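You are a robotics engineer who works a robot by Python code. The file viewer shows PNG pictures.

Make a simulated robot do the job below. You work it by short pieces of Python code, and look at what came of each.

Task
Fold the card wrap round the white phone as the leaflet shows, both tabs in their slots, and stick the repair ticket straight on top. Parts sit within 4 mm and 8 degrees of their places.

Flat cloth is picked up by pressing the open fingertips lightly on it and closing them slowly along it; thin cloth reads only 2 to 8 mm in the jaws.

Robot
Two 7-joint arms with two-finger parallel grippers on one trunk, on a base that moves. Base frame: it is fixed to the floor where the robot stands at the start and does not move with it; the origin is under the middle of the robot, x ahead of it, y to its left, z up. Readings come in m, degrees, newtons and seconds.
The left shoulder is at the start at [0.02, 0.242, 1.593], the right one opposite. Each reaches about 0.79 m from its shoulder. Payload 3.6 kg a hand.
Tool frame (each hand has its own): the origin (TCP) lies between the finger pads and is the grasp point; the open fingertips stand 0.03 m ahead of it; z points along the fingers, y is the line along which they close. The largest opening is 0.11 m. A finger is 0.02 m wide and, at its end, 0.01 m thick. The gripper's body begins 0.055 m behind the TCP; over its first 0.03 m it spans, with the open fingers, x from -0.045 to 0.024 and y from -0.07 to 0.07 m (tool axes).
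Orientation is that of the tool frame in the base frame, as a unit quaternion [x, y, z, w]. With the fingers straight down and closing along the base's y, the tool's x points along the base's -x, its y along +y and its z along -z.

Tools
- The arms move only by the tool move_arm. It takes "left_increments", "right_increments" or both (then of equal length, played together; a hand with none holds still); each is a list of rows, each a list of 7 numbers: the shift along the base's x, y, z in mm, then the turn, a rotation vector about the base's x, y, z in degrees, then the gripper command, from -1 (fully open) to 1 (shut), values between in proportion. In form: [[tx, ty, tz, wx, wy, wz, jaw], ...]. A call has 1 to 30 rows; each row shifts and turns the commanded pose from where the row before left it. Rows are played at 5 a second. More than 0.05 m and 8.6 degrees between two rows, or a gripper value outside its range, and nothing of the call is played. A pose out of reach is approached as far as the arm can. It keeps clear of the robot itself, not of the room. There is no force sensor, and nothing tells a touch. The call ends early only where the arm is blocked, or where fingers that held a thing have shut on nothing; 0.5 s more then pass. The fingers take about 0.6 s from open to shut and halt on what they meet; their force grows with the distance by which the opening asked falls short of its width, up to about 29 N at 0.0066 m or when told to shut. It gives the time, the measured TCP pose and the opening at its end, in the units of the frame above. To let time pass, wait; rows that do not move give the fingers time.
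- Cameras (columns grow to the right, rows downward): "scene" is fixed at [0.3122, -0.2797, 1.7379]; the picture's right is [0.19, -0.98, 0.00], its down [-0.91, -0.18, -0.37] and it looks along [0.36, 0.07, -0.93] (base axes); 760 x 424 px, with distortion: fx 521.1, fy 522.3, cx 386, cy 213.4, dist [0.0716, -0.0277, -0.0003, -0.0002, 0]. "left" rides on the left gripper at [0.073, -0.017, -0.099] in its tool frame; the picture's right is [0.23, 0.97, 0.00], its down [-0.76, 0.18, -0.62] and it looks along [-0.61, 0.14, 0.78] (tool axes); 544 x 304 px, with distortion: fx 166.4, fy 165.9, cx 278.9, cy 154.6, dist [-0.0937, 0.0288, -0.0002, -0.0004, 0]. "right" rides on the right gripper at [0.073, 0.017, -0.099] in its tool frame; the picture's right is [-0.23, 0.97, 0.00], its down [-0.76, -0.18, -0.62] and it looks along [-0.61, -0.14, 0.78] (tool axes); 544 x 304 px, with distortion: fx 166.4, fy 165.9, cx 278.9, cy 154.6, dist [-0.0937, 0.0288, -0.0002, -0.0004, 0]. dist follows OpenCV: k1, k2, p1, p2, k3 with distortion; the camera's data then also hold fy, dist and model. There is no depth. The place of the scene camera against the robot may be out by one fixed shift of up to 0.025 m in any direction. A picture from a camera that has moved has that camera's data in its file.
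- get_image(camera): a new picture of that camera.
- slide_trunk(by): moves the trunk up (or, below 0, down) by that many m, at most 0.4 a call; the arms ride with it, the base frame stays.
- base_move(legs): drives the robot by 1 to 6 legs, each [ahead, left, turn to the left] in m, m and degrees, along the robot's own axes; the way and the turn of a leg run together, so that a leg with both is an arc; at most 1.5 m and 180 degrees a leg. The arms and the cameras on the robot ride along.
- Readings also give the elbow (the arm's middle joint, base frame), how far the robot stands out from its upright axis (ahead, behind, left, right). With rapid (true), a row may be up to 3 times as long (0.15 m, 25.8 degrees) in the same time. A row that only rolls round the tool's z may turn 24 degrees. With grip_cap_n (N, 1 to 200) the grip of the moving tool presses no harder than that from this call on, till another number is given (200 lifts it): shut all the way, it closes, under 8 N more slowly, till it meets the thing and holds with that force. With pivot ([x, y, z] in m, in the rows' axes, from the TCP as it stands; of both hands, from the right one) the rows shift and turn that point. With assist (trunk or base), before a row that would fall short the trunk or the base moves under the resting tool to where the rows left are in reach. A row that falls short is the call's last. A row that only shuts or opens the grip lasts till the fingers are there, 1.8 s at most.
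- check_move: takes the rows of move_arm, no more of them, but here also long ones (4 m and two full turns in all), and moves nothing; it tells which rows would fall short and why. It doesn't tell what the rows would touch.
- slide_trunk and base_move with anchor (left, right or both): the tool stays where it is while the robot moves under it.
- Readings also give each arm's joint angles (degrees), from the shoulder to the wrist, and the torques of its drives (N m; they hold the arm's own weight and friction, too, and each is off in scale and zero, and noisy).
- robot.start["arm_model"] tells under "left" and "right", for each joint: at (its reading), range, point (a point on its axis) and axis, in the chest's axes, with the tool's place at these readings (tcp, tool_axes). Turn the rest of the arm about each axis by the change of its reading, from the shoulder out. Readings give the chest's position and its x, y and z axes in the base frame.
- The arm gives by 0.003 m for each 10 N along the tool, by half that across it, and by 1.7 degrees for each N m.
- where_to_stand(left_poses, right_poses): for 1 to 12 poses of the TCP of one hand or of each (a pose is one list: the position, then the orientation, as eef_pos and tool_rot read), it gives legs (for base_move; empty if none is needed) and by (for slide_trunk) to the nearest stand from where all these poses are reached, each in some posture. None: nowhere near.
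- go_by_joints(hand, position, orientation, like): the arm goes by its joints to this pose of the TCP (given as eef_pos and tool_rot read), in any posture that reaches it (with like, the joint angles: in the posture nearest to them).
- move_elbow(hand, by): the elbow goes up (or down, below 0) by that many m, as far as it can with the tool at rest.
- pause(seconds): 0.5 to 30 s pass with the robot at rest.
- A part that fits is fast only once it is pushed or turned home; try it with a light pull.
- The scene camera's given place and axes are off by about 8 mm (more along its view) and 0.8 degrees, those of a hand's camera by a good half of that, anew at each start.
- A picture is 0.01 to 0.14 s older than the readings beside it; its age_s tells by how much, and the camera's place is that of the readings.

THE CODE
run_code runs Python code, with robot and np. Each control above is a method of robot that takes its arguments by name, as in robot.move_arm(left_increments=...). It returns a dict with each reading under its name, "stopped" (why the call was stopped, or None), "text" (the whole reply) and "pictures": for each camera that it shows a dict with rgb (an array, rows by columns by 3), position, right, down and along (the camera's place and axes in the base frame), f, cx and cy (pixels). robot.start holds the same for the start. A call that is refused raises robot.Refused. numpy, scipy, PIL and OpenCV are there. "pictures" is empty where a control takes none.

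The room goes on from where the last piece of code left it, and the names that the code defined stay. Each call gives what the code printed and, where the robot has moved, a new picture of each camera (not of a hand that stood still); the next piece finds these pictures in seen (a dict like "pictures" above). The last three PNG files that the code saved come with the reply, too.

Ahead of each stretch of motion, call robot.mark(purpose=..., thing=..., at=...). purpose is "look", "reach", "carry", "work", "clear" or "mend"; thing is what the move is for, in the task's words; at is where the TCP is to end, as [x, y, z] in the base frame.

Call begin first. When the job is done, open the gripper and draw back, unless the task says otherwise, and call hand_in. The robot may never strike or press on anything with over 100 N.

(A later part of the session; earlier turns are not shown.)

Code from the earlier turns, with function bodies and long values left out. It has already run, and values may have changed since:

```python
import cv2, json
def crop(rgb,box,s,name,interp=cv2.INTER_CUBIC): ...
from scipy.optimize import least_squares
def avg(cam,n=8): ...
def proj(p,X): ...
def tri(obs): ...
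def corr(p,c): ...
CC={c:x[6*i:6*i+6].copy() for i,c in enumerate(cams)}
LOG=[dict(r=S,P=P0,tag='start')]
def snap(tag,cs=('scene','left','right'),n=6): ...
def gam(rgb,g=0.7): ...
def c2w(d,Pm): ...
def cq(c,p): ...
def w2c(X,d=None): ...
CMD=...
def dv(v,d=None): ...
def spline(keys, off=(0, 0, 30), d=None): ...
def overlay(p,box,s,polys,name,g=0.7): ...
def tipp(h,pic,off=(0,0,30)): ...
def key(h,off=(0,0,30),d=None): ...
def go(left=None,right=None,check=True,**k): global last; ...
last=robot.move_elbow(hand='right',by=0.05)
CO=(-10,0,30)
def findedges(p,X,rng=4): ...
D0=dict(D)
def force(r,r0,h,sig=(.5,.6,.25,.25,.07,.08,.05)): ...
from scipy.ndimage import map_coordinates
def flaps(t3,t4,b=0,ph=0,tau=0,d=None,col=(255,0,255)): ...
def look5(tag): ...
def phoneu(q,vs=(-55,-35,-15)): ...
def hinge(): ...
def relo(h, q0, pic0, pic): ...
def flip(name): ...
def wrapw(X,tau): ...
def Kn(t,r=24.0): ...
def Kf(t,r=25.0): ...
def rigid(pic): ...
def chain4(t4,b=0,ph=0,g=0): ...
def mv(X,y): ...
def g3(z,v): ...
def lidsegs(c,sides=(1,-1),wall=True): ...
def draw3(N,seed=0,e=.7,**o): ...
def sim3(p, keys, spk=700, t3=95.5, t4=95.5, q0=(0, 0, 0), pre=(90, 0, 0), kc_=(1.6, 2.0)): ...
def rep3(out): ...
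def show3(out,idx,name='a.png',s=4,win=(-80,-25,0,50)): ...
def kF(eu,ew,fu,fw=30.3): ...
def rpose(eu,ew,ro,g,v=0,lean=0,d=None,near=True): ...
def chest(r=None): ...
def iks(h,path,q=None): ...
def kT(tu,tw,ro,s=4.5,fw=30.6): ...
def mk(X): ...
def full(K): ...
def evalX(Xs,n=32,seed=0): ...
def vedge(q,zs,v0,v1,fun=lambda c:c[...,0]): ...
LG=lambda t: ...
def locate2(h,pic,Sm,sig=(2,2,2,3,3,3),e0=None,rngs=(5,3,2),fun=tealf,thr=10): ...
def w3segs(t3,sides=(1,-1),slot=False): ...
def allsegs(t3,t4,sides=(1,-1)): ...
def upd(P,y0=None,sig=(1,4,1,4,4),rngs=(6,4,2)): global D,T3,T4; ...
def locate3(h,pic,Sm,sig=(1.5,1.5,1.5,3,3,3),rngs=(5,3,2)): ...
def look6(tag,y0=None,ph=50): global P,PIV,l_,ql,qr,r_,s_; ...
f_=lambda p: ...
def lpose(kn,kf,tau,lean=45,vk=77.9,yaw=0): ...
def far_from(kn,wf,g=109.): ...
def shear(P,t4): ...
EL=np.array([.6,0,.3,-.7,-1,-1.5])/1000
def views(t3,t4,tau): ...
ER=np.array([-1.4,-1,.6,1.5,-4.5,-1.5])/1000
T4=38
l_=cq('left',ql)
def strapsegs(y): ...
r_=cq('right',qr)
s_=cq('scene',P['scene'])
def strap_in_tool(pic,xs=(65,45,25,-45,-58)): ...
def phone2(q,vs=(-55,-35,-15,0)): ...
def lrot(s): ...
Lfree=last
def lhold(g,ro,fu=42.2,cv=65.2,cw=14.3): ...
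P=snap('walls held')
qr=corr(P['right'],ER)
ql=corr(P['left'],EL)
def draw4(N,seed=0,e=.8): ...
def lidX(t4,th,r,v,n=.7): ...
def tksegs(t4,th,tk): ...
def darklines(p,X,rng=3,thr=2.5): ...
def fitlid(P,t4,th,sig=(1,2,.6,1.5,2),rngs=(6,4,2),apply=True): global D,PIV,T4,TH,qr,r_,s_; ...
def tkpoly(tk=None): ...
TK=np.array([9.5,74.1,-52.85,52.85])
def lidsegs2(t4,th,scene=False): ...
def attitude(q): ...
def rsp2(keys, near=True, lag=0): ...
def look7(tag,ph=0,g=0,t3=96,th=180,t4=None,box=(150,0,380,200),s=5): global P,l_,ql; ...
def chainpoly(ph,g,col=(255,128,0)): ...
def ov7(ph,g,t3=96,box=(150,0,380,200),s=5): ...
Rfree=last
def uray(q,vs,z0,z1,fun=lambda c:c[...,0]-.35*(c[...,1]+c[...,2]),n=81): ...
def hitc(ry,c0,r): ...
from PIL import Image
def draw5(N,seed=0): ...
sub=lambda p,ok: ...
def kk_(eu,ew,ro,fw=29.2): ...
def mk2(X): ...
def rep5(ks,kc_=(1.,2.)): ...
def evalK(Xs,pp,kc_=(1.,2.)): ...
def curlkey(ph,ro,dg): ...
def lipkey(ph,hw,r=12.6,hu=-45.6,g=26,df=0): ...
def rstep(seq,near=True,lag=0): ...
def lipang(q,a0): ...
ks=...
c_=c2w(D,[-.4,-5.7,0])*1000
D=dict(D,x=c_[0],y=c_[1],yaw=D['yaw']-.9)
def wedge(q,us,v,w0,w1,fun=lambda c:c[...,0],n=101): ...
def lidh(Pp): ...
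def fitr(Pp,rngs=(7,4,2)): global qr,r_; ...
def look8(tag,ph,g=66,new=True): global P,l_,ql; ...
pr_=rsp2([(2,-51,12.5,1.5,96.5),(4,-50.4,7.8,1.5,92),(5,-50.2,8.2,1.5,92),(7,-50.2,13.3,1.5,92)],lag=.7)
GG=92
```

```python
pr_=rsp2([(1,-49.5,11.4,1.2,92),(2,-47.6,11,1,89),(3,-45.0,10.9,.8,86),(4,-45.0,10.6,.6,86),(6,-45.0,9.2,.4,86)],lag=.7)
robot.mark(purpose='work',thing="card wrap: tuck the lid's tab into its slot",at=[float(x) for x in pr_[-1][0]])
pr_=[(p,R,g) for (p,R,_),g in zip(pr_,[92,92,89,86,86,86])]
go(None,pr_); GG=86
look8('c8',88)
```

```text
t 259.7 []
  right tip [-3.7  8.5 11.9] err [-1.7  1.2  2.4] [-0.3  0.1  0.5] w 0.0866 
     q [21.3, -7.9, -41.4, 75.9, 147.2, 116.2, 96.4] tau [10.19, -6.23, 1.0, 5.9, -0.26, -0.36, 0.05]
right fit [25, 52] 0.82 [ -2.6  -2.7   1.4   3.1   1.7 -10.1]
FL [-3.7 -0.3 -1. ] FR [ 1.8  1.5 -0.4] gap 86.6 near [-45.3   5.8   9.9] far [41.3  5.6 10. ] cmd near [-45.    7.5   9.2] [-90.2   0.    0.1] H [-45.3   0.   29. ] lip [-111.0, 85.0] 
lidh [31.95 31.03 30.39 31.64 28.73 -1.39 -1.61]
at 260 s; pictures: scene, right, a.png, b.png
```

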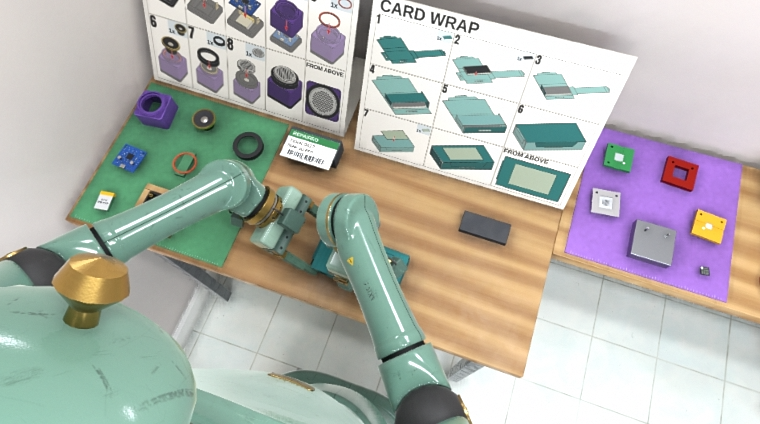

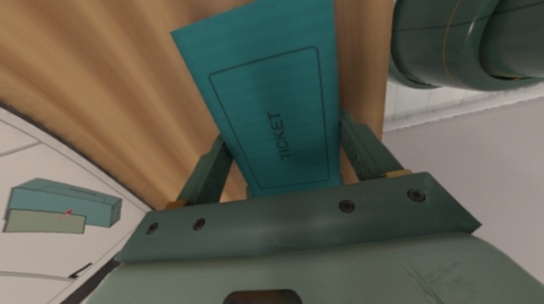

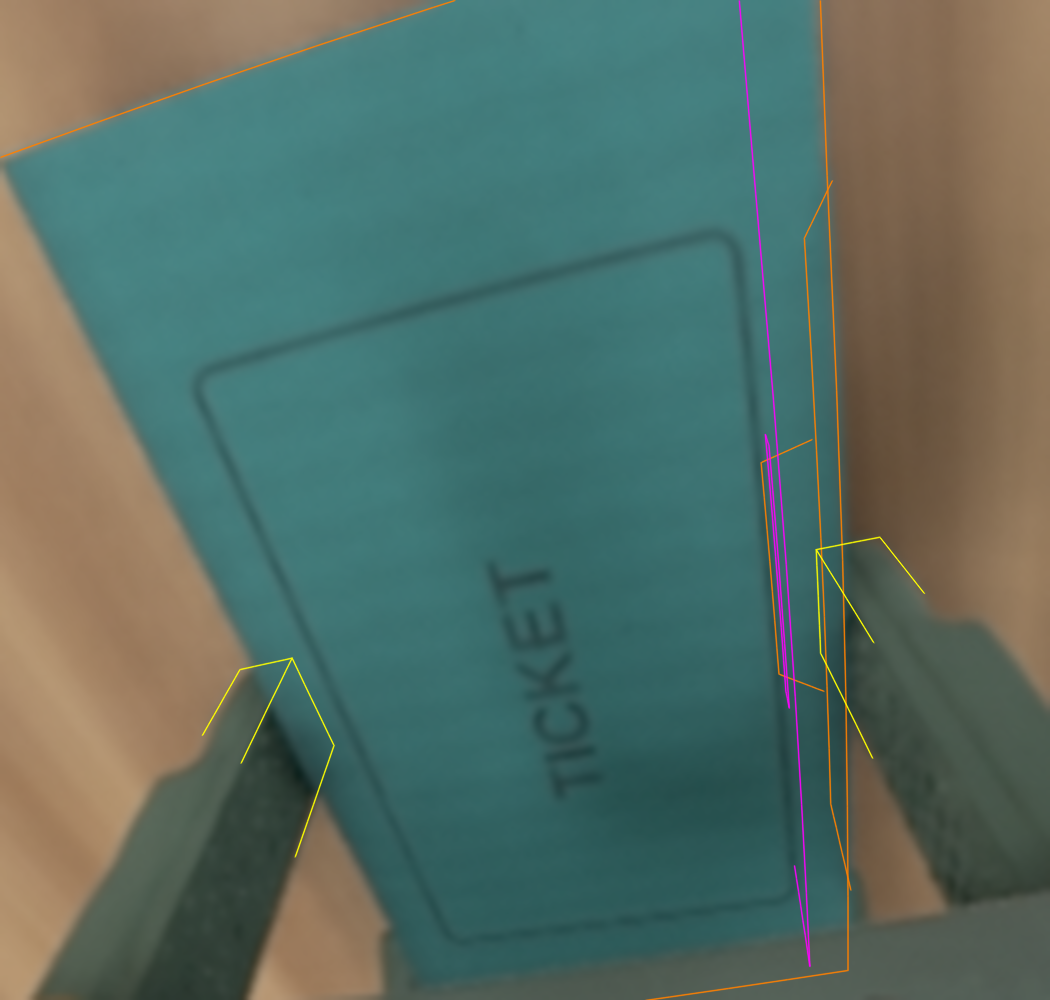

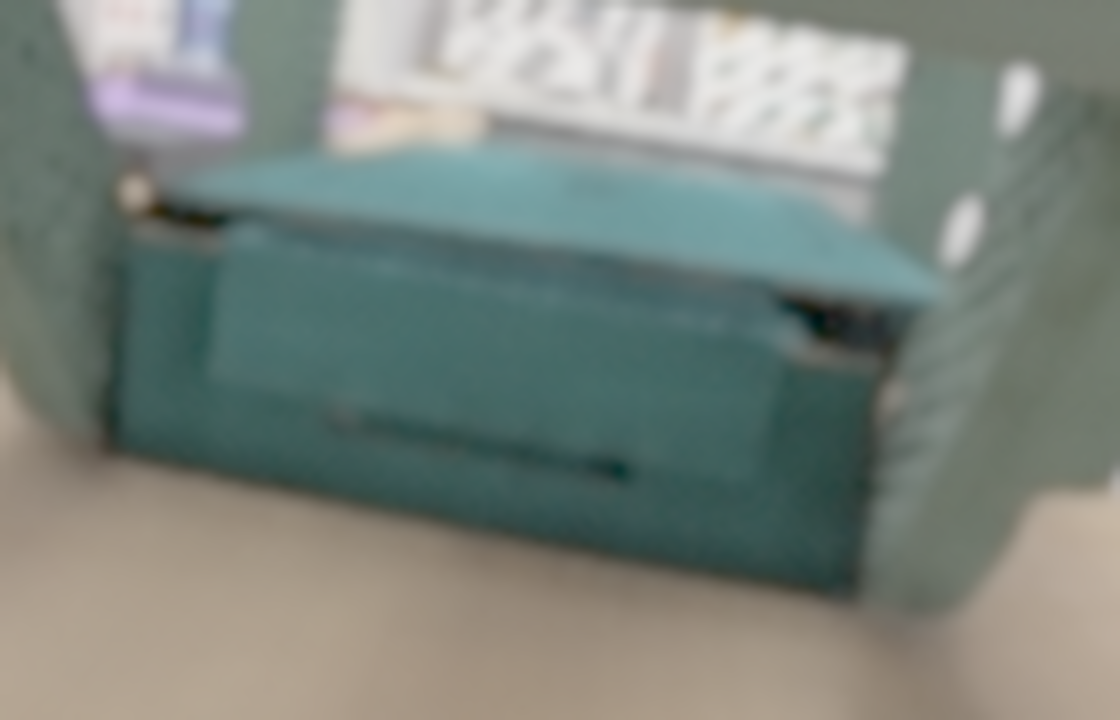

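```python
T4_,TH_=T4,TH; T4,TH=94,177.7
po=chainpoly(92,66)[2:]+[(X+dv([0,0,-.7]),c) for X,c in flaps(96,90)[:2]]
T4,TH=T4_,TH_
ims=[]
for t in('c3','c7','c8'):
    q=cq('left',corr(LG(t)['P']['left'],EL)); col=[]
    for pl in([],po):
        overlay(q,(228,128,256,154),15,pl,'t.png',.4); col.append(np.array(Image.open('t.png'))[::-1,::-1])
    ims.append(np.vstack(col))
Image.fromarray(np.hstack(ims)).save('a.png'); import os; os.remove('t.png'); print(w2c(q['position']))
```

```text
[-18.0366 212.304   47.7281]
at 260 s; pictures: a.png
```

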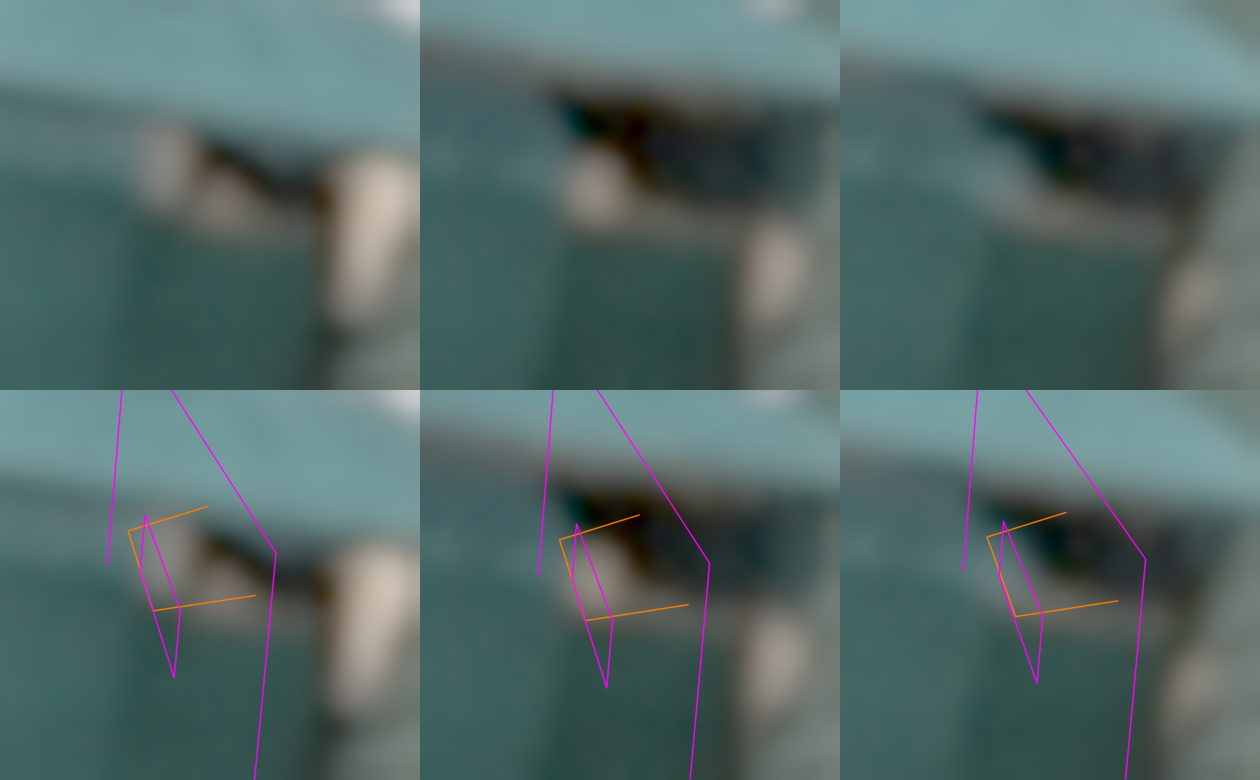

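```python
pr_=rsp2([(3,-44.8,4.8,-1,86),(4,-44.2,4.3,-1.5,86),(5,-43.4,4.0,-2,83)],lag=0)
pr_=[(p,R,g) for (p,R,_),g in zip(pr_,[86,86,86,86,83])]
print([w2c(p+R@np.array([0,0,.03])).round(1) for p,R,_ in pr_],np.round(key('right'),1))
robot.mark(purpose='work',thing="card wrap: press the lid's tab home",at=[float(x) for x in pr_[-1][0]])
go(None,pr_); GG=83
look8('c9',90)
```

```text
[array([-2. ,  7.5,  7.2]), array([-1.9,  7.5,  5.4]), array([-1.8,  7.5,  4. ]), array([-1.2,  7.5,  3.2]), array([-1.9,  7.5,  2.6])] [  0.   -2.    7.5   9.5 -90.    0.    0.4  86. ]
t 261.1 []
  right tip [-2.9  7.2  8. ] err [-1.2 -0.2  5.5] [-0.3 -0.4  0.5] w 0.0858 
     q [22.0, -8.7, -40.1, 73.2, 148.2, 115.7, 95.6] tau [7.96, -4.55, 0.65, 3.99, 0.01, -0.02, 0.18]
right fit [24, 52] 0.77 [ -2.   -0.6   0.7   5.7  -5.3 -19.8]
FL [-3.9 -0.8 -0.7] FR [-0.1  1.2 -5.7] gap 85.8 near [-46.2   6.1   8.3] far [39.5  5.8  4.7] cmd near [-43.4   7.5   4. ] [-90.3   0.4  -2.4] H [-45.3   0.   29. ] lip [-117.0, 86.0] 
lidh [28.71 29.26 29.71 28.41 28.51 -1.54 -1.72]
at 261 s; pictures: scene, right, a.png, b.png
```

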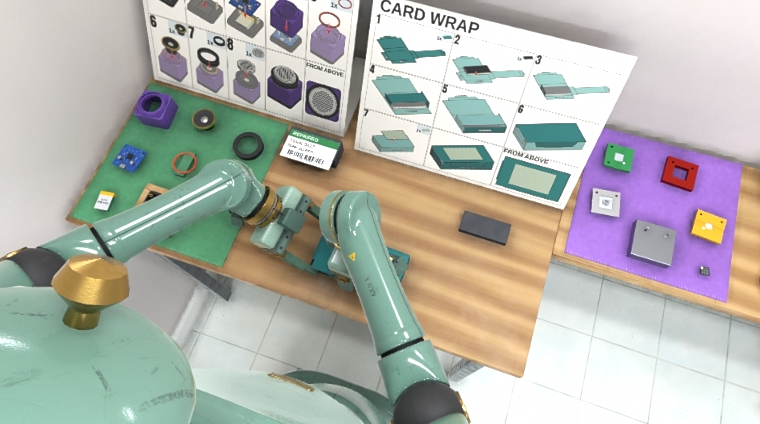

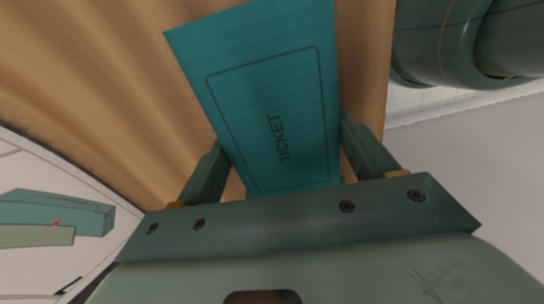

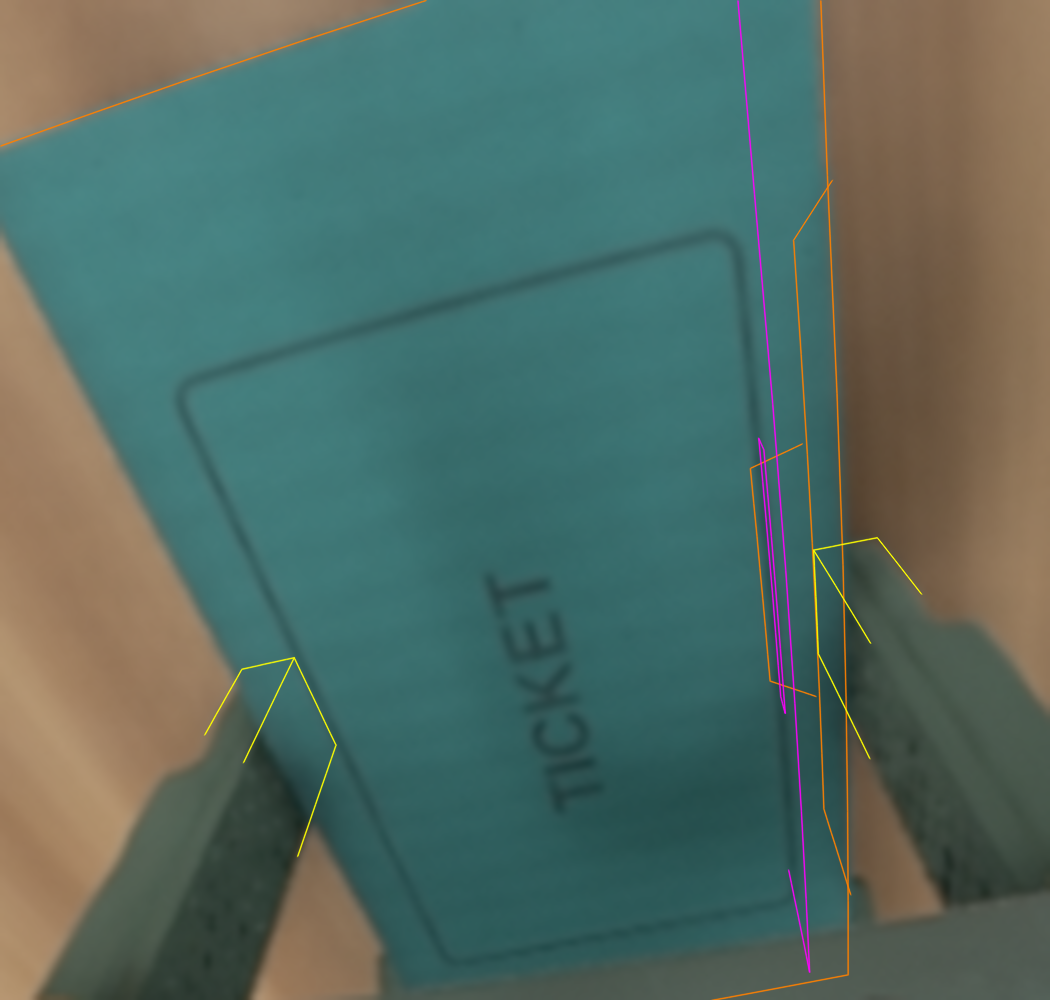

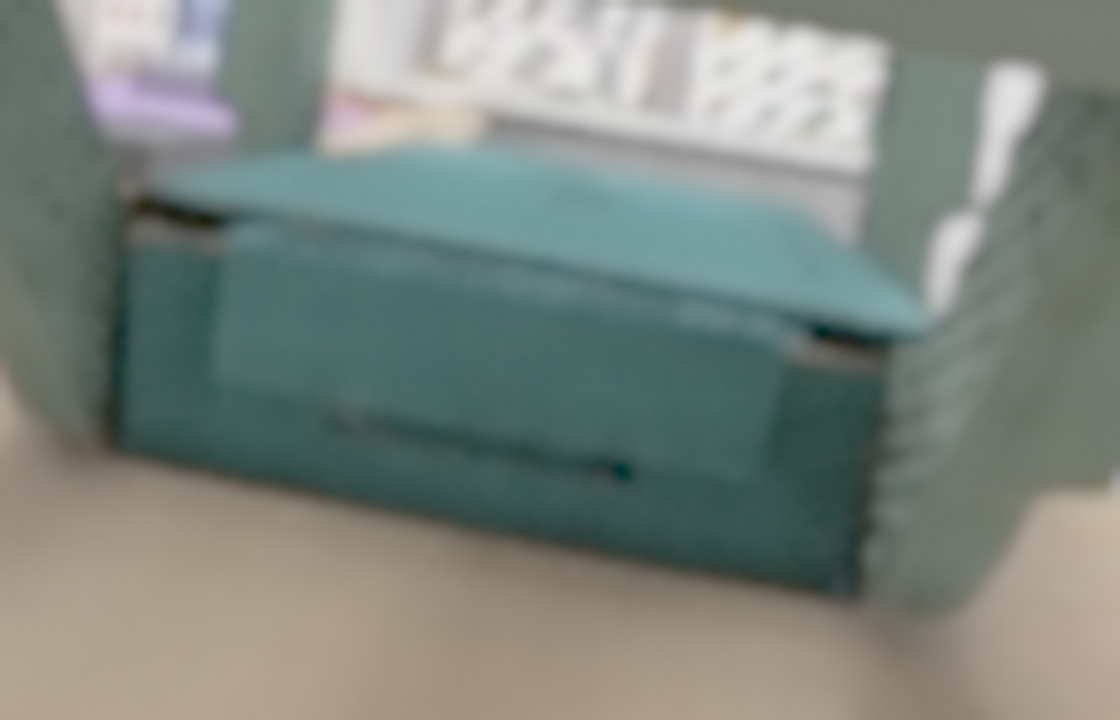

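```python
pr_=rsp2([(1,-43.4,4.0,-2,83),(3,-43.2,4.0,-4.5,83),(5,-43.2,4.0,-4.5,83)],lag=0)
pr_=[(p,R,g) for (p,R,_),g in zip(pr_,[83,83,83,77,77])]
robot.mark(purpose='work',thing="card wrap: press the lid's tab home",at=[float(x) for x in pr_[-1][0]])
go([CMD['left']+(g,) for g in(84,92,97,97,97)],pr_)
look8('c10',90)
```

```text
t 262.5 []
  left tip [-2.7 70.3  8.5] err [ 0.3 -1.3  1.2] [-0.3 -0.2  0.2] w 0.0973 
     q [21.7, 26.7, -44.2, 78.2, 98.8, -71.6, -60.8] tau [10.0, 2.13, 3.55, 5.35, 0.56, 0.36, 0.01]
  right tip [-1.6  8.6  7. ] err [-0.2  1.   6.3] [-0.  -0.9  0. ] w 0.0845 
     q [24.2, -8.3, -41.1, 70.7, 151.8, 116.1, 96.2] tau [7.36, -4.71, 0.84, 3.25, 0.28, 0.34, 0.11]
right fit [23, 52] 0.63 [ -1.1  -3.   -0.2   5.4  -6.5 -10.3]
FL [-0.2 -0.2  0.2] FR [-2.1  0.8 -6. ] gap 84.5 near [-46.5   6.2   8.4] far [37.7  6.1  2.1] cmd near [-43.2   7.5   4. ] [-90.1   0.5  -4.3] H [-45.3   0.   29. ] lip [-120.0, 86.0] 
lidh [28.68 28.96 29.09 28.76 28.14 -1.58 -2.07]
at 263 s; pictures: scene, left, a.png, b.png
```

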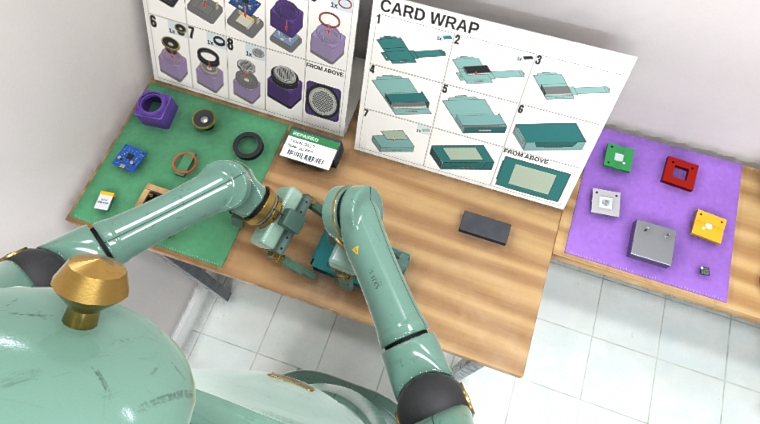

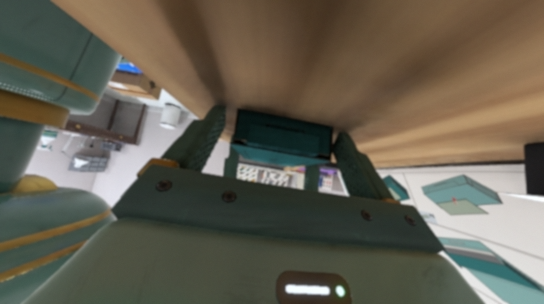

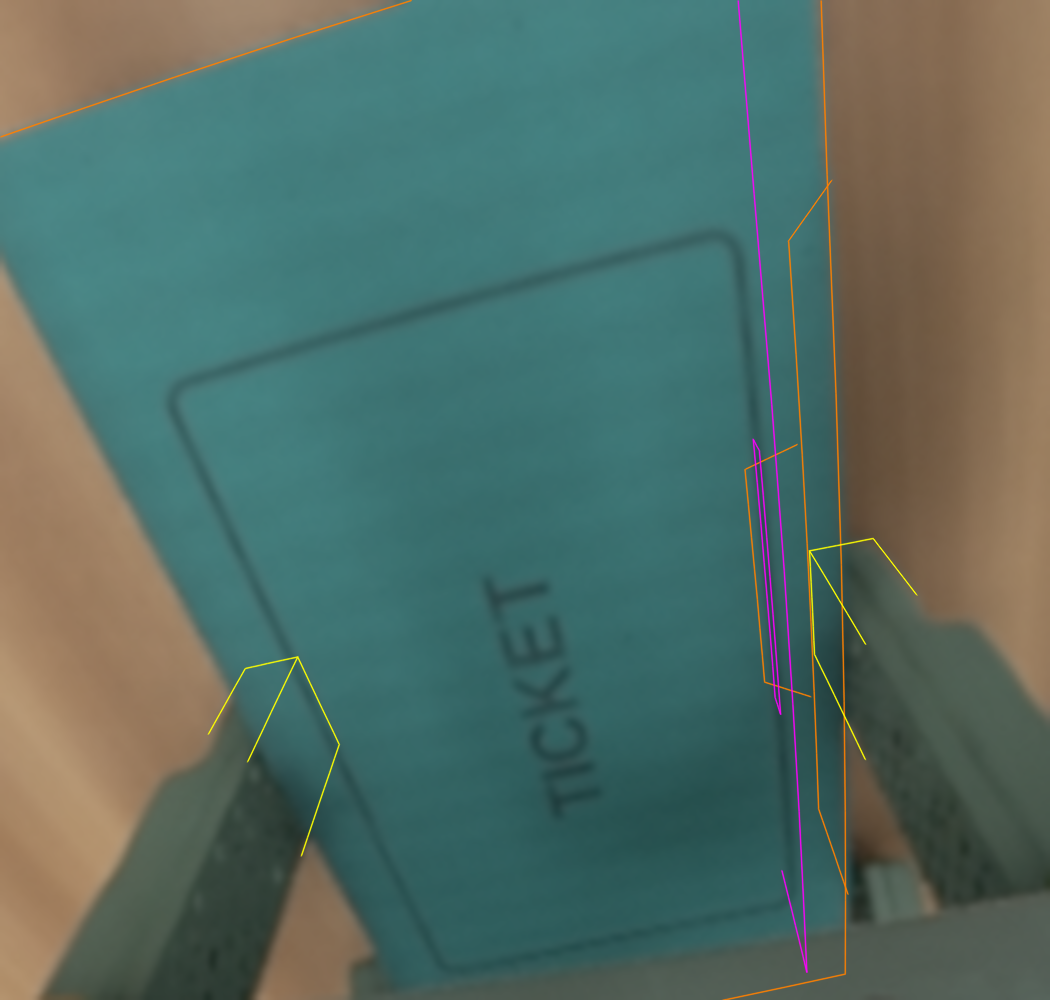

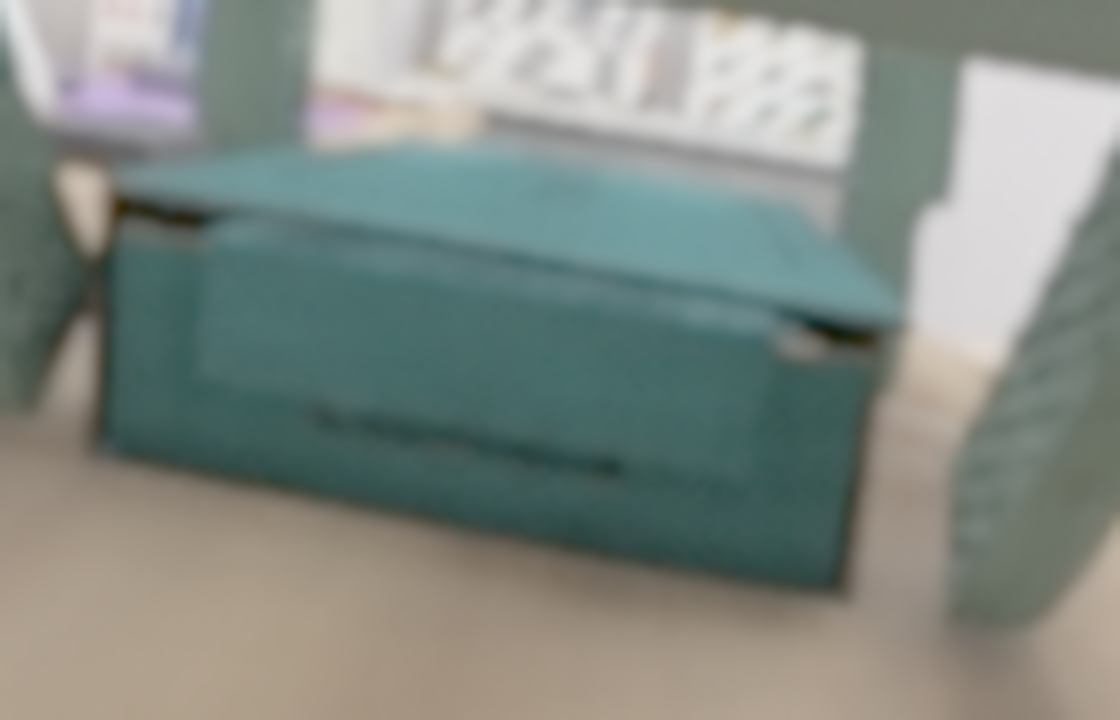

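```python
def endview(Pp,v=78,s=10,win=(-56,56,-6,38),g=.4):
    q=cq('left',corr(Pp['left'],EL)); us=np.arange(win[1],win[0],-1/s); ws=np.arange(win[3],win[2],-1/s); U,W=np.meshgrid(us,ws)
    uv=proj(q,c2w(D,np.stack([U,0*U+v,W],-1))).astype(np.float32); im=np.clip(cv2.remap(gam(q['rgb'],g).astype(np.float32),uv[...,0],uv[...,1],cv2.INTER_LANCZOS4),0,255).astype(np.uint8)
    for u in range(-50,51,5):
        x=int((win[1]-u)*s)
        for w in(0,10,20,30): cv2.circle(im,(x,int((win[3]-w)*s)),2 if u%10==0 else 1,(255,255,0),-1)
    return im
Image.fromarray(np.vstack([endview(LG(t)['P']) for t in('c5','c9','c10')])).save('a.png')
```

```text
at 263 s; pictures: a.png
```

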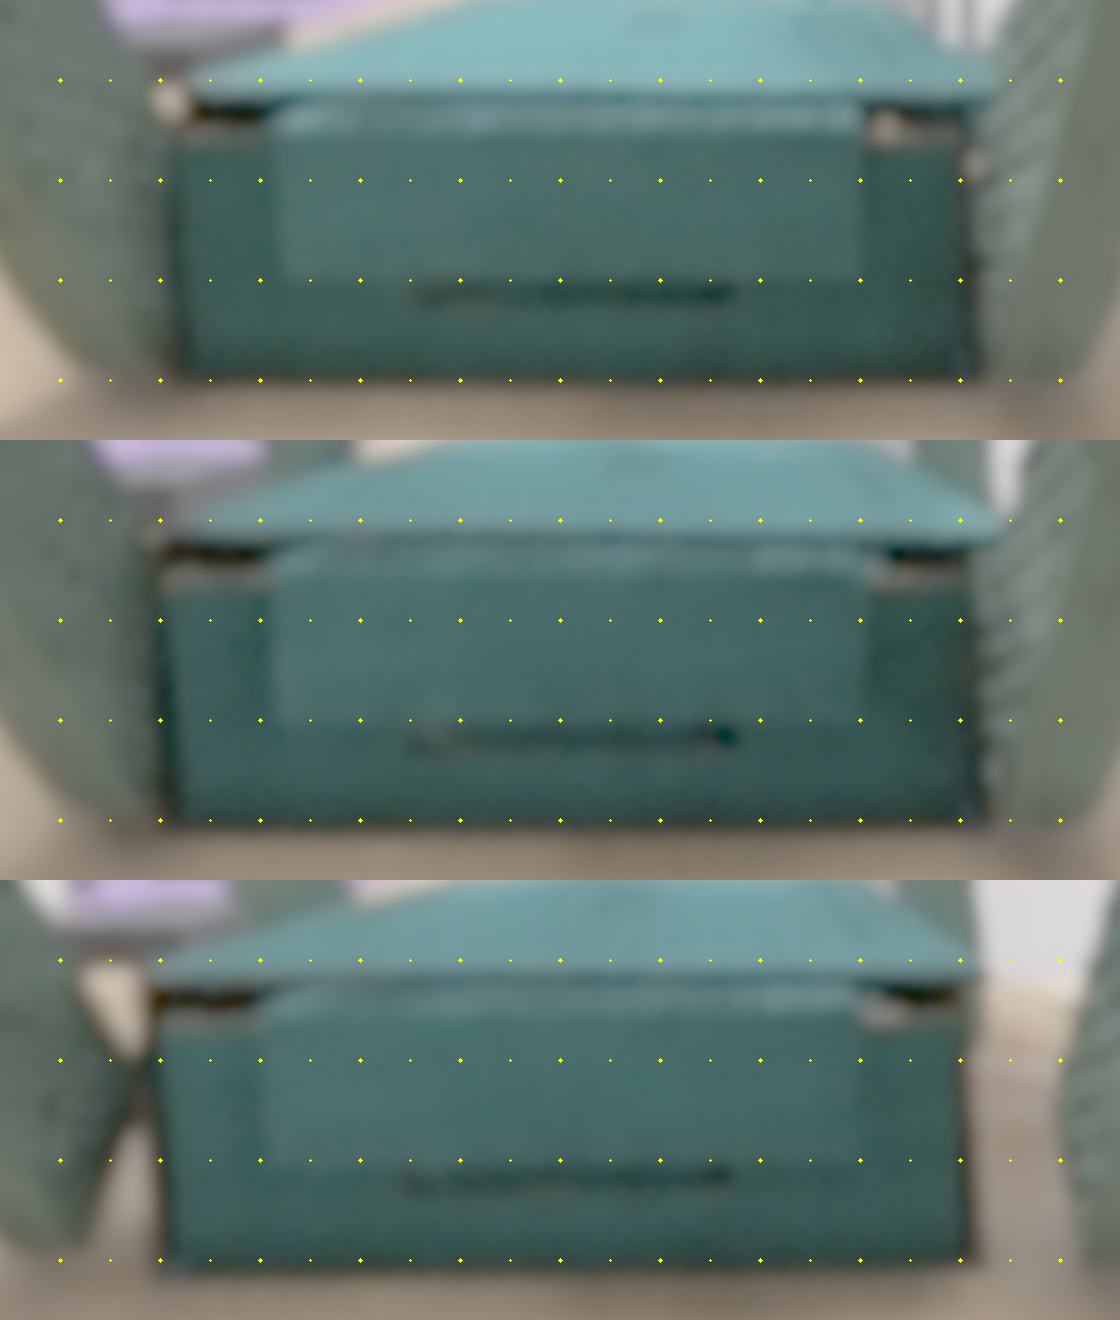

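```python
def vedge(q,us,w,v0,v1,fun,n=101):
    vs=np.linspace(v0,v1,n); uv=proj(q,c2w(D,np.array([[[u,v,w] for u in us] for v in vs])))
    col=np.stack([map_coordinates(q['rgb'][...,c].astype(float),[uv[...,1],uv[...,0]],order=3).mean(1) for c in range(3)],1)
    g=abs(np.gradient(fun(col))); k=g[3:-3].argmax()+3; sl=slice(max(0,k-18),k+19); wg=np.maximum(g[sl]-.5*g[k],0); return round((vs[sl]*wg).sum()/wg.sum(),2)
q=cq('scene',LG('c5')['P']['scene']); print(w2c(q['position'])); rr=lambda c:c[...,0]
print('strap end',vedge(q,np.arange(-22,23),27.5,72,90,rr),'lid',vedge(q,np.arange(-45,-41),29.5,70,88,rr),'right',vedge(q,np.arange(-30,30),-.7,-88,-70,rr))
us=np.arange(55,-65,-.125); vs=np.arange(100,55,-.125); V,U=np.meshgrid(vs,us); uv=proj(q,c2w(D,np.stack([U,V,0*U+28],-1))).astype(np.float32); im=np.clip(cv2.remap(gam(q['rgb'],.7).astype(np.float32),uv[...,0],uv[...,1],cv2.INTER_LANCZOS4),0,255).astype(np.uint8)
for v in(77.9,80.3,83): im[::8,int((100-v)*8)]=(255,255,0)
Image.fromarray(im).save('a.png')
q=cq('left',corr(LG('c10')['P']['left'],EL)); ws=np.arange(34,-5,-1.); uv=proj(q,c2w(D,np.array([[[u,78,w] for u in range(-12,12)] for w in ws])))
print(np.c_[ws,np.stack([map_coordinates(q['rgb'][...,c].astype(float),[uv[...,1],uv[...,0]],order=3).mean(1) for c in range(3)],1)].round(0))
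print([l['tag'] for l in LOG][-45:])
```

```text
[-221.9227 -147.7622  927.1313]
strap end 83.39 lid 78.36 right -79.51
[[34. 34. 74. 77.]
 [33. 33. 74. 77.]
 [32. 33. 73. 76.]
 [31. 34. 73. 76.]
 [30. 35. 69. 71.]
 [29. 25. 51. 53.]
 [28. 16. 36. 37.]
 [27. 20. 40. 41.]
 [26. 21. 43. 44.]
 [25. 18. 40. 41.]
 [24. 13. 34. 34.]
 [23. 11. 31. 30.]
 [22. 12. 31. 30.]
 [21. 12. 31. 30.]
 [20. 12. 31. 29.]
 [19. 11. 31. 29.]
 [18. 11. 31. 29.]
 [17. 11. 30. 28.]
 [16. 11. 30. 28.]
 [15. 10. 29. 27.]
 [14. 10. 28. 27.]
 [13. 10. 28. 26.]
 [12. 10. 27. 26.]
 [11. 10. 26. 24.]
 [10.  9. 22. 20.]
 [ 9.  5. 15. 14.]
 [ 8.  4. 12. 11.]
 [ 7.  6. 15. 13.]
 [ 6.  8. 19. 17.]
 [ 5.  8. 20. 18.]
 [ 4.  7. 20. 18.]
 [ 3.  6. 18. 17.]
 [ 2.  5. 16. 14.]
 [ 1.  5. 14. 12.]
 [ 0.  5. 12. 10.]
 [-1. 12. 14. 10.]
 [-2. 28. 25. 18.]
 [-3. 43. 35. 26.]
 [-4. 51. 40. 29.]]
['phone beside', 'phone nudged', 'repinch', 'tilted2', 'w3 up', 'w4 up', 'deeper', 'drawn', 'stood', 'reswing1', 'reswing2', 'rehome', 'refree', 'under2', 'w3 up2', 'w4 up2', 'over lid', 'popped', 'strap again', 'strap down', 'lip3', 'swing3a', 'w1 again', 'stood3', 'swing30', 'swing3b', 'home3', 'pinned', 'behind lid', 'lid half', 'lid 18', 'walls held', 'lid shut', 'wiped', 'c0', 'c1', 'c2', 'c3', 'c4', 'c5', 'c6', 'c7', 'c8', 'c9', 'c10']
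at 263 s; pictures: a.png
```

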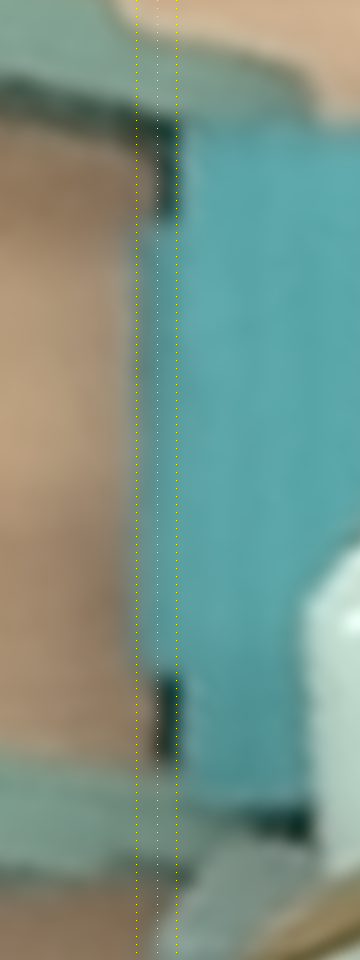

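```python
k=key('left',CO); print(np.round(k,1),CO,tipp('left',ql,CO).round(1))
pa=spline([k,(3,-2,83,19,90,44,0,97),(4,-1.5,87,21,90,43,0,97),(5,-1,88,21.7,90,42,0,90),(8,-.7,85,22,90,40,0,40),(10,-.7,80,22,90,40,0,40),(13,-.7,74.5,22,90,40,0,40)],CO)
robot.mark(purpose='work',thing="card wrap: press the strap's end square",at=[float(x) for x in pa[-1][0]])
go(pa,None)
look8('c11',90); print('C',tipp('left',ql,CO).round(1))
def strapend(tag):
    q=cq('scene',LG(tag)['P']['scene']); return vedge(q,np.arange(-25,-5),27.5,70,90,rr),vedge(q,np.arange(-41,-38,.5),29.5,68,88,lambda c:c[...,1]),vedge(q,np.arange(15,35),-.7,-90,-70,rr)
for t in('c5','c8','c10','c11'): print(t,strapend(t))
crop(gam(np.hstack([LG(t)['P']['scene']['rgb'][220:290,295:350] for t in('c10','c11')]),.7),(0,0,110,70),11,'a.png',cv2.INTER_LANCZOS4)
```

```text
[ 0.  -3.4 64.6 14.3 88.4 45.   0.  97. ] (-10, 0, 30) [-2.3 64.3 14. ]
t 265.5 []
  left tip [-1.6 87.9 14.7] err [-1.1  5.5 -0.7] [ 0.4 -0.3  0.5] w 0.04 
     q [22.3, 29.7, -46.0, 84.1, 92.7, -71.8, -51.3] tau [9.48, -1.99, 2.72, 8.18, 1.62, 1.25, 0.02]
right fit [24, 52] 1.14 [ 0.9 -1.6  0.1  5.6 -7.5 -9.1]
FL [ 0.4 -7.9  0.8] FR [-2.   3.3 -6.1] gap 84.5 near [-46.5   6.2   8.3] far [37.7  6.2  2.1] cmd near [-43.2   7.5   4. ] [-90.    0.6  -4.2] H [-45.3   0.   29. ] lip [-119.0, 85.0] 
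lidh [29.57 29.22 29.45 31.87 34.73 -1.44 -1.39]
C [-2.1 79.1 20.6]
c5 (np.float64(83.64), np.float64(77.29), np.float64(-79.49))
c8 (np.float64(84.53), np.float64(78.96), np.float64(-78.72))
c10 (np.float64(85.23), np.float64(79.29), np.float64(-77.72))
c11 (np.float64(80.26), np.float64(78.03), np.float64(-78.74))
at 265 s; pictures: scene, left, b.png, a.png
```

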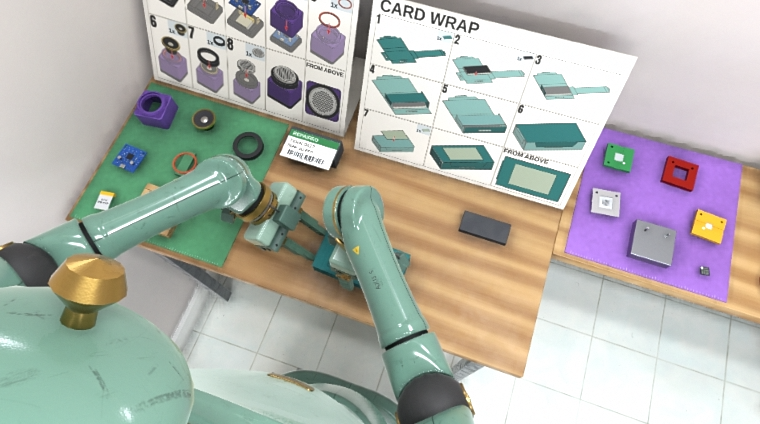

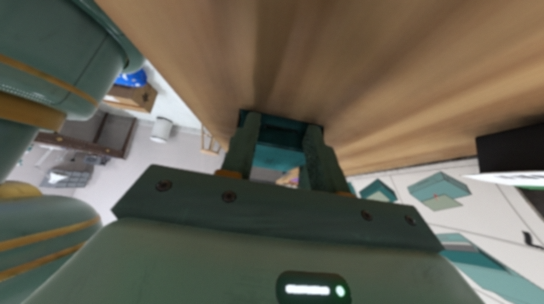

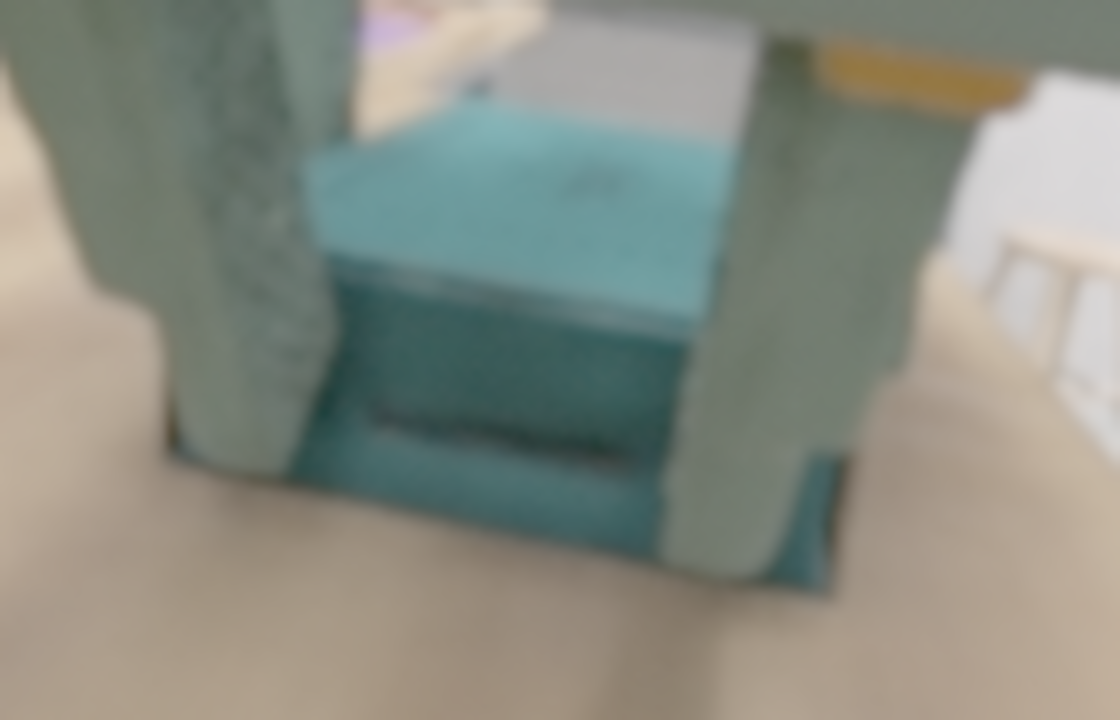

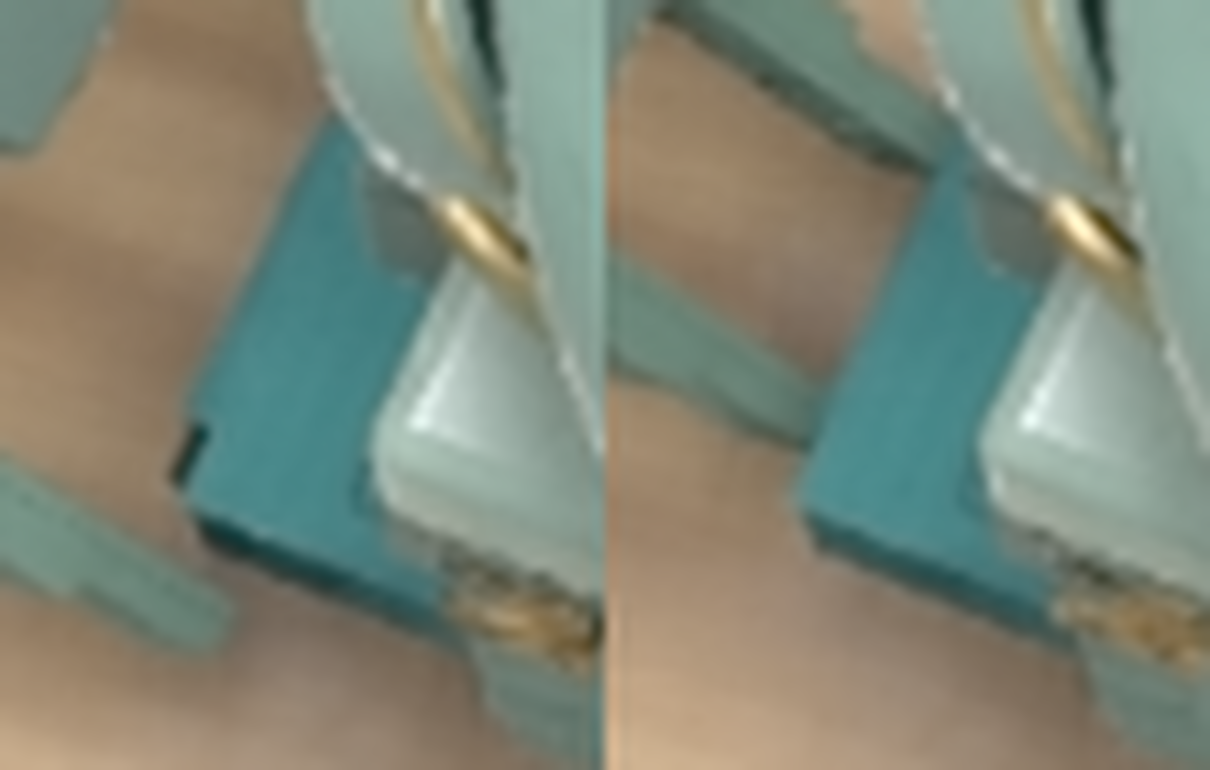

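```python
ps=avg('scene',16); pl=avg('left',16)
crop(gam(ps['rgb'],.6),(265,115,360,185),12,'a.png',cv2.INTER_LANCZOS4)
crop(gam(pl['rgb'][::-1,::-1],.4),(0,95,110,190),9,'b.png',cv2.INTER_LANCZOS4)
```

```text
at 265 s; pictures: a.png, b.png
```

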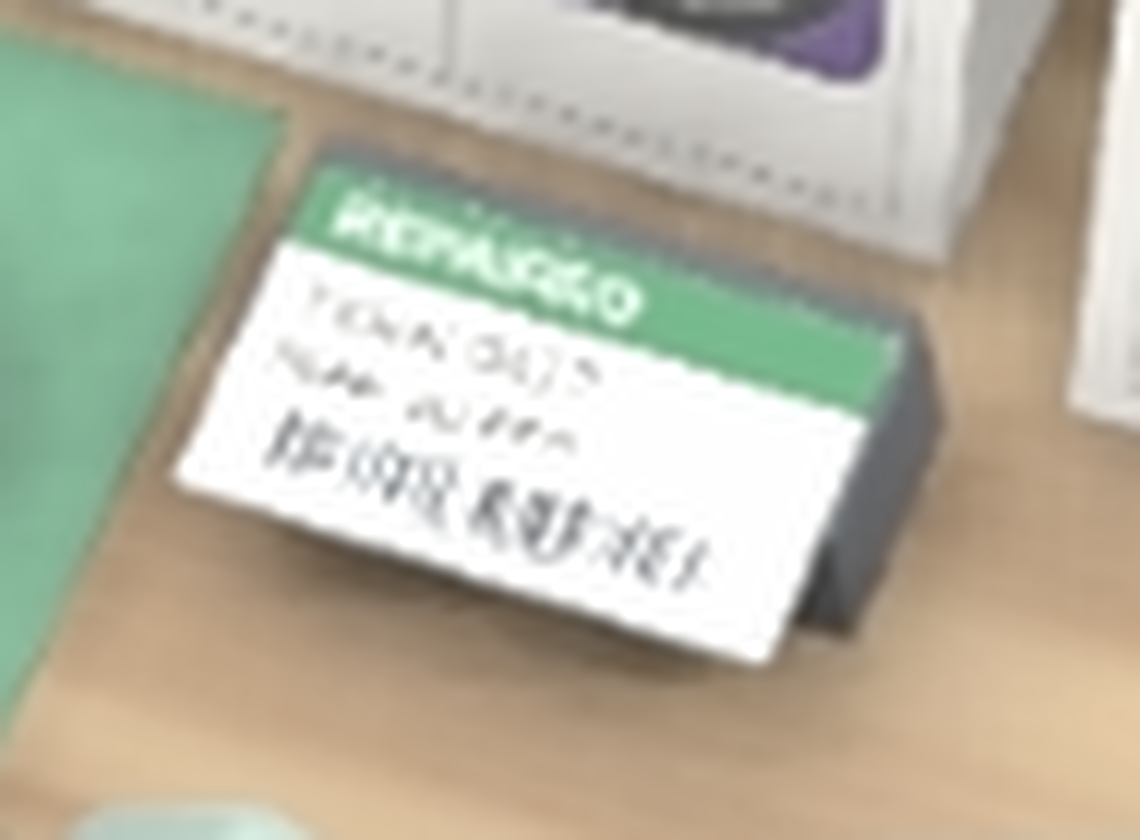

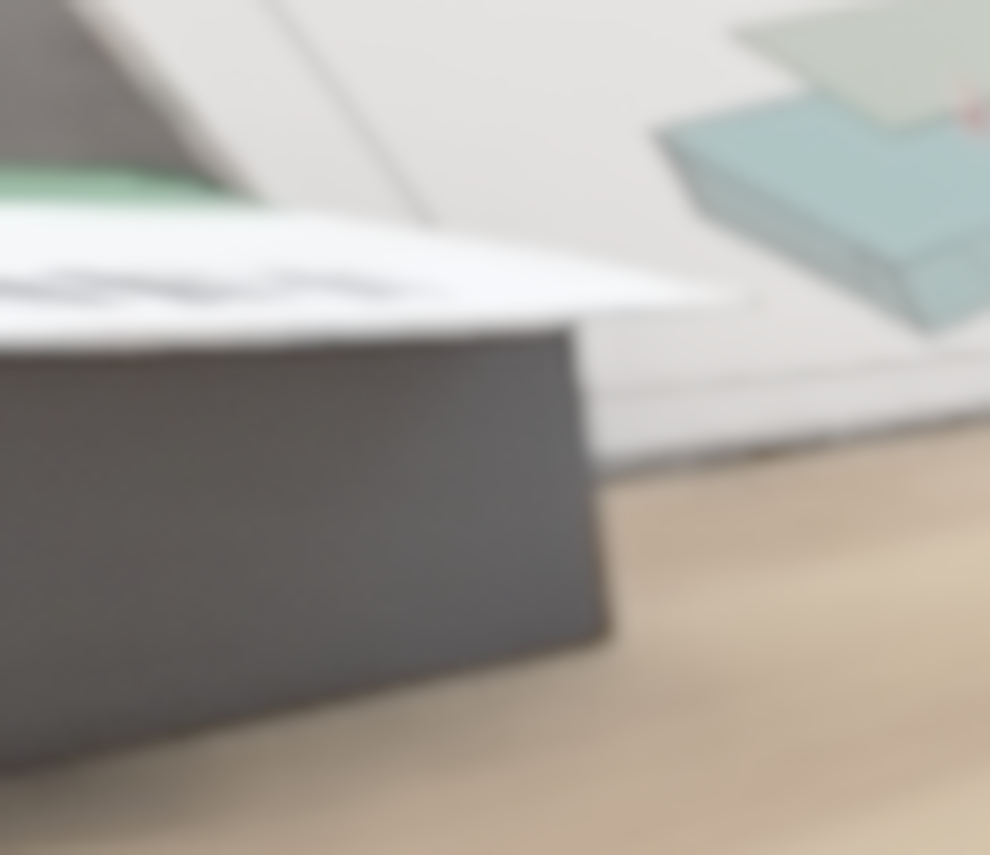

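```python
def tri0(o):
    X,e=tri([(q,np.array(uv,float)) for q,uv in o]); return w2c(X,D0).round(1),np.round(e,1).tolist()
qs=cq('scene',ps); qlf=cq('left',corr(pl,EL))
print(tri0([(qs,(328.25,169.9)),(qlf,(459.1,175.2))]),tri0([(qs,(335.6,167.5)),(qlf,(475.5,137.6))]))
def onp(q,uv,w,d=None):
    d=d or D0; s=least_squares(lambda z:proj(q,c2w(d,[z[0],z[1],w]))-np.array(uv),[150,100]); return s.x.round(1)
for w in(36,39):
    c=np.array([onp(qs,uv,w) for uv in((278.8,154.3),(328.25,169.9),(339.7,142.7),(291.6,127.8))]); print(w,c.tolist(),np.linalg.norm(c-np.roll(c,-1,0),axis=1).round(1))
print(onp(qs,(343.2,150),-1.4),onp(qs,(343.3,136.8),-1.4),onp(qs,(354,149),-1.4))
# which logged hand pictures see the ticket from close by
Tc=c2w(D0,[175,135,38]); L=[]
for i,l in enumerate(LOG):
    for c in('left','right'):
        if c in l['P']:
            q=l['P'][c]; d=Tc-q['position']
            if d@q['along']>.05:
                uv=proj(q,Tc)
                if 40<uv[0]<504 and 20<uv[1]<190: L.append((round(float(np.linalg.norm(d)),2),i,l['tag'],c,uv.round(0).tolist(),round(float(-d[2]),2)))
print(sorted(L,key=lambda x:-x[5]/x[0]**2)[:14])
```

```text
(array([146.8,  86. ,  36.9]), [[-0.1, -0.2], [-0.9, -0.3]]) (array([171.5,  84.2,   0.2]), [[-0.0, -0.0], [-0.1, -0.0]])
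36 [[147.0, 187.3], [146.8, 85.9], [208.2, 86.0], [208.6, 186.4]] [101.4  61.4 100.4  61.6]
39 [[145.8, 186.1], [145.5, 85.0], [206.8, 85.1], [207.1, 185.3]] [101.1  61.3 100.2  61.3]
[213.4  84. ] [241.5  94.4] [222.5  64.3]
[(0.28, 4, 'hover1', 'left', [402.0, 135.0], 0.18), (0.28, 3, 'hover0', 'left', [402.0, 136.0], 0.17), (0.28, 6, 'phone over', 'left', [403.0, 135.0], 0.17), (0.28, 9, 'phone over2', 'left', [403.0, 135.0], 0.17), (0.28, 10, 'phone over3', 'left', [403.0, 135.0], 0.17), (0.22, 13, 'w1 30', 'left', [476.0, 164.0], 0.1), (0.22, 16, 'w1 45', 'left', [492.0, 151.0], 0.1), (0.24, 20, 'w1 48', 'left', [460.0, 117.0], 0.11), (0.24, 21, 'w1 48 open', 'left', [460.0, 116.0], 0.11), (0.22, 11, 'phone down', 'left', [481.0, 176.0], 0.09), (0.22, 12, 'w1 touch', 'left', [488.0, 176.0], 0.09), (0.22, 14, 'w1 straddle', 'left', [496.0, 171.0], 0.09), (0.22, 15, 'w1 pinch', 'left', [496.0, 171.0], 0.09), (0.22, 22, 'w1 behind', 'left', [475.0, 179.0], 0.09)]
at 265 s; pictures: none, as the robot has not moved
```

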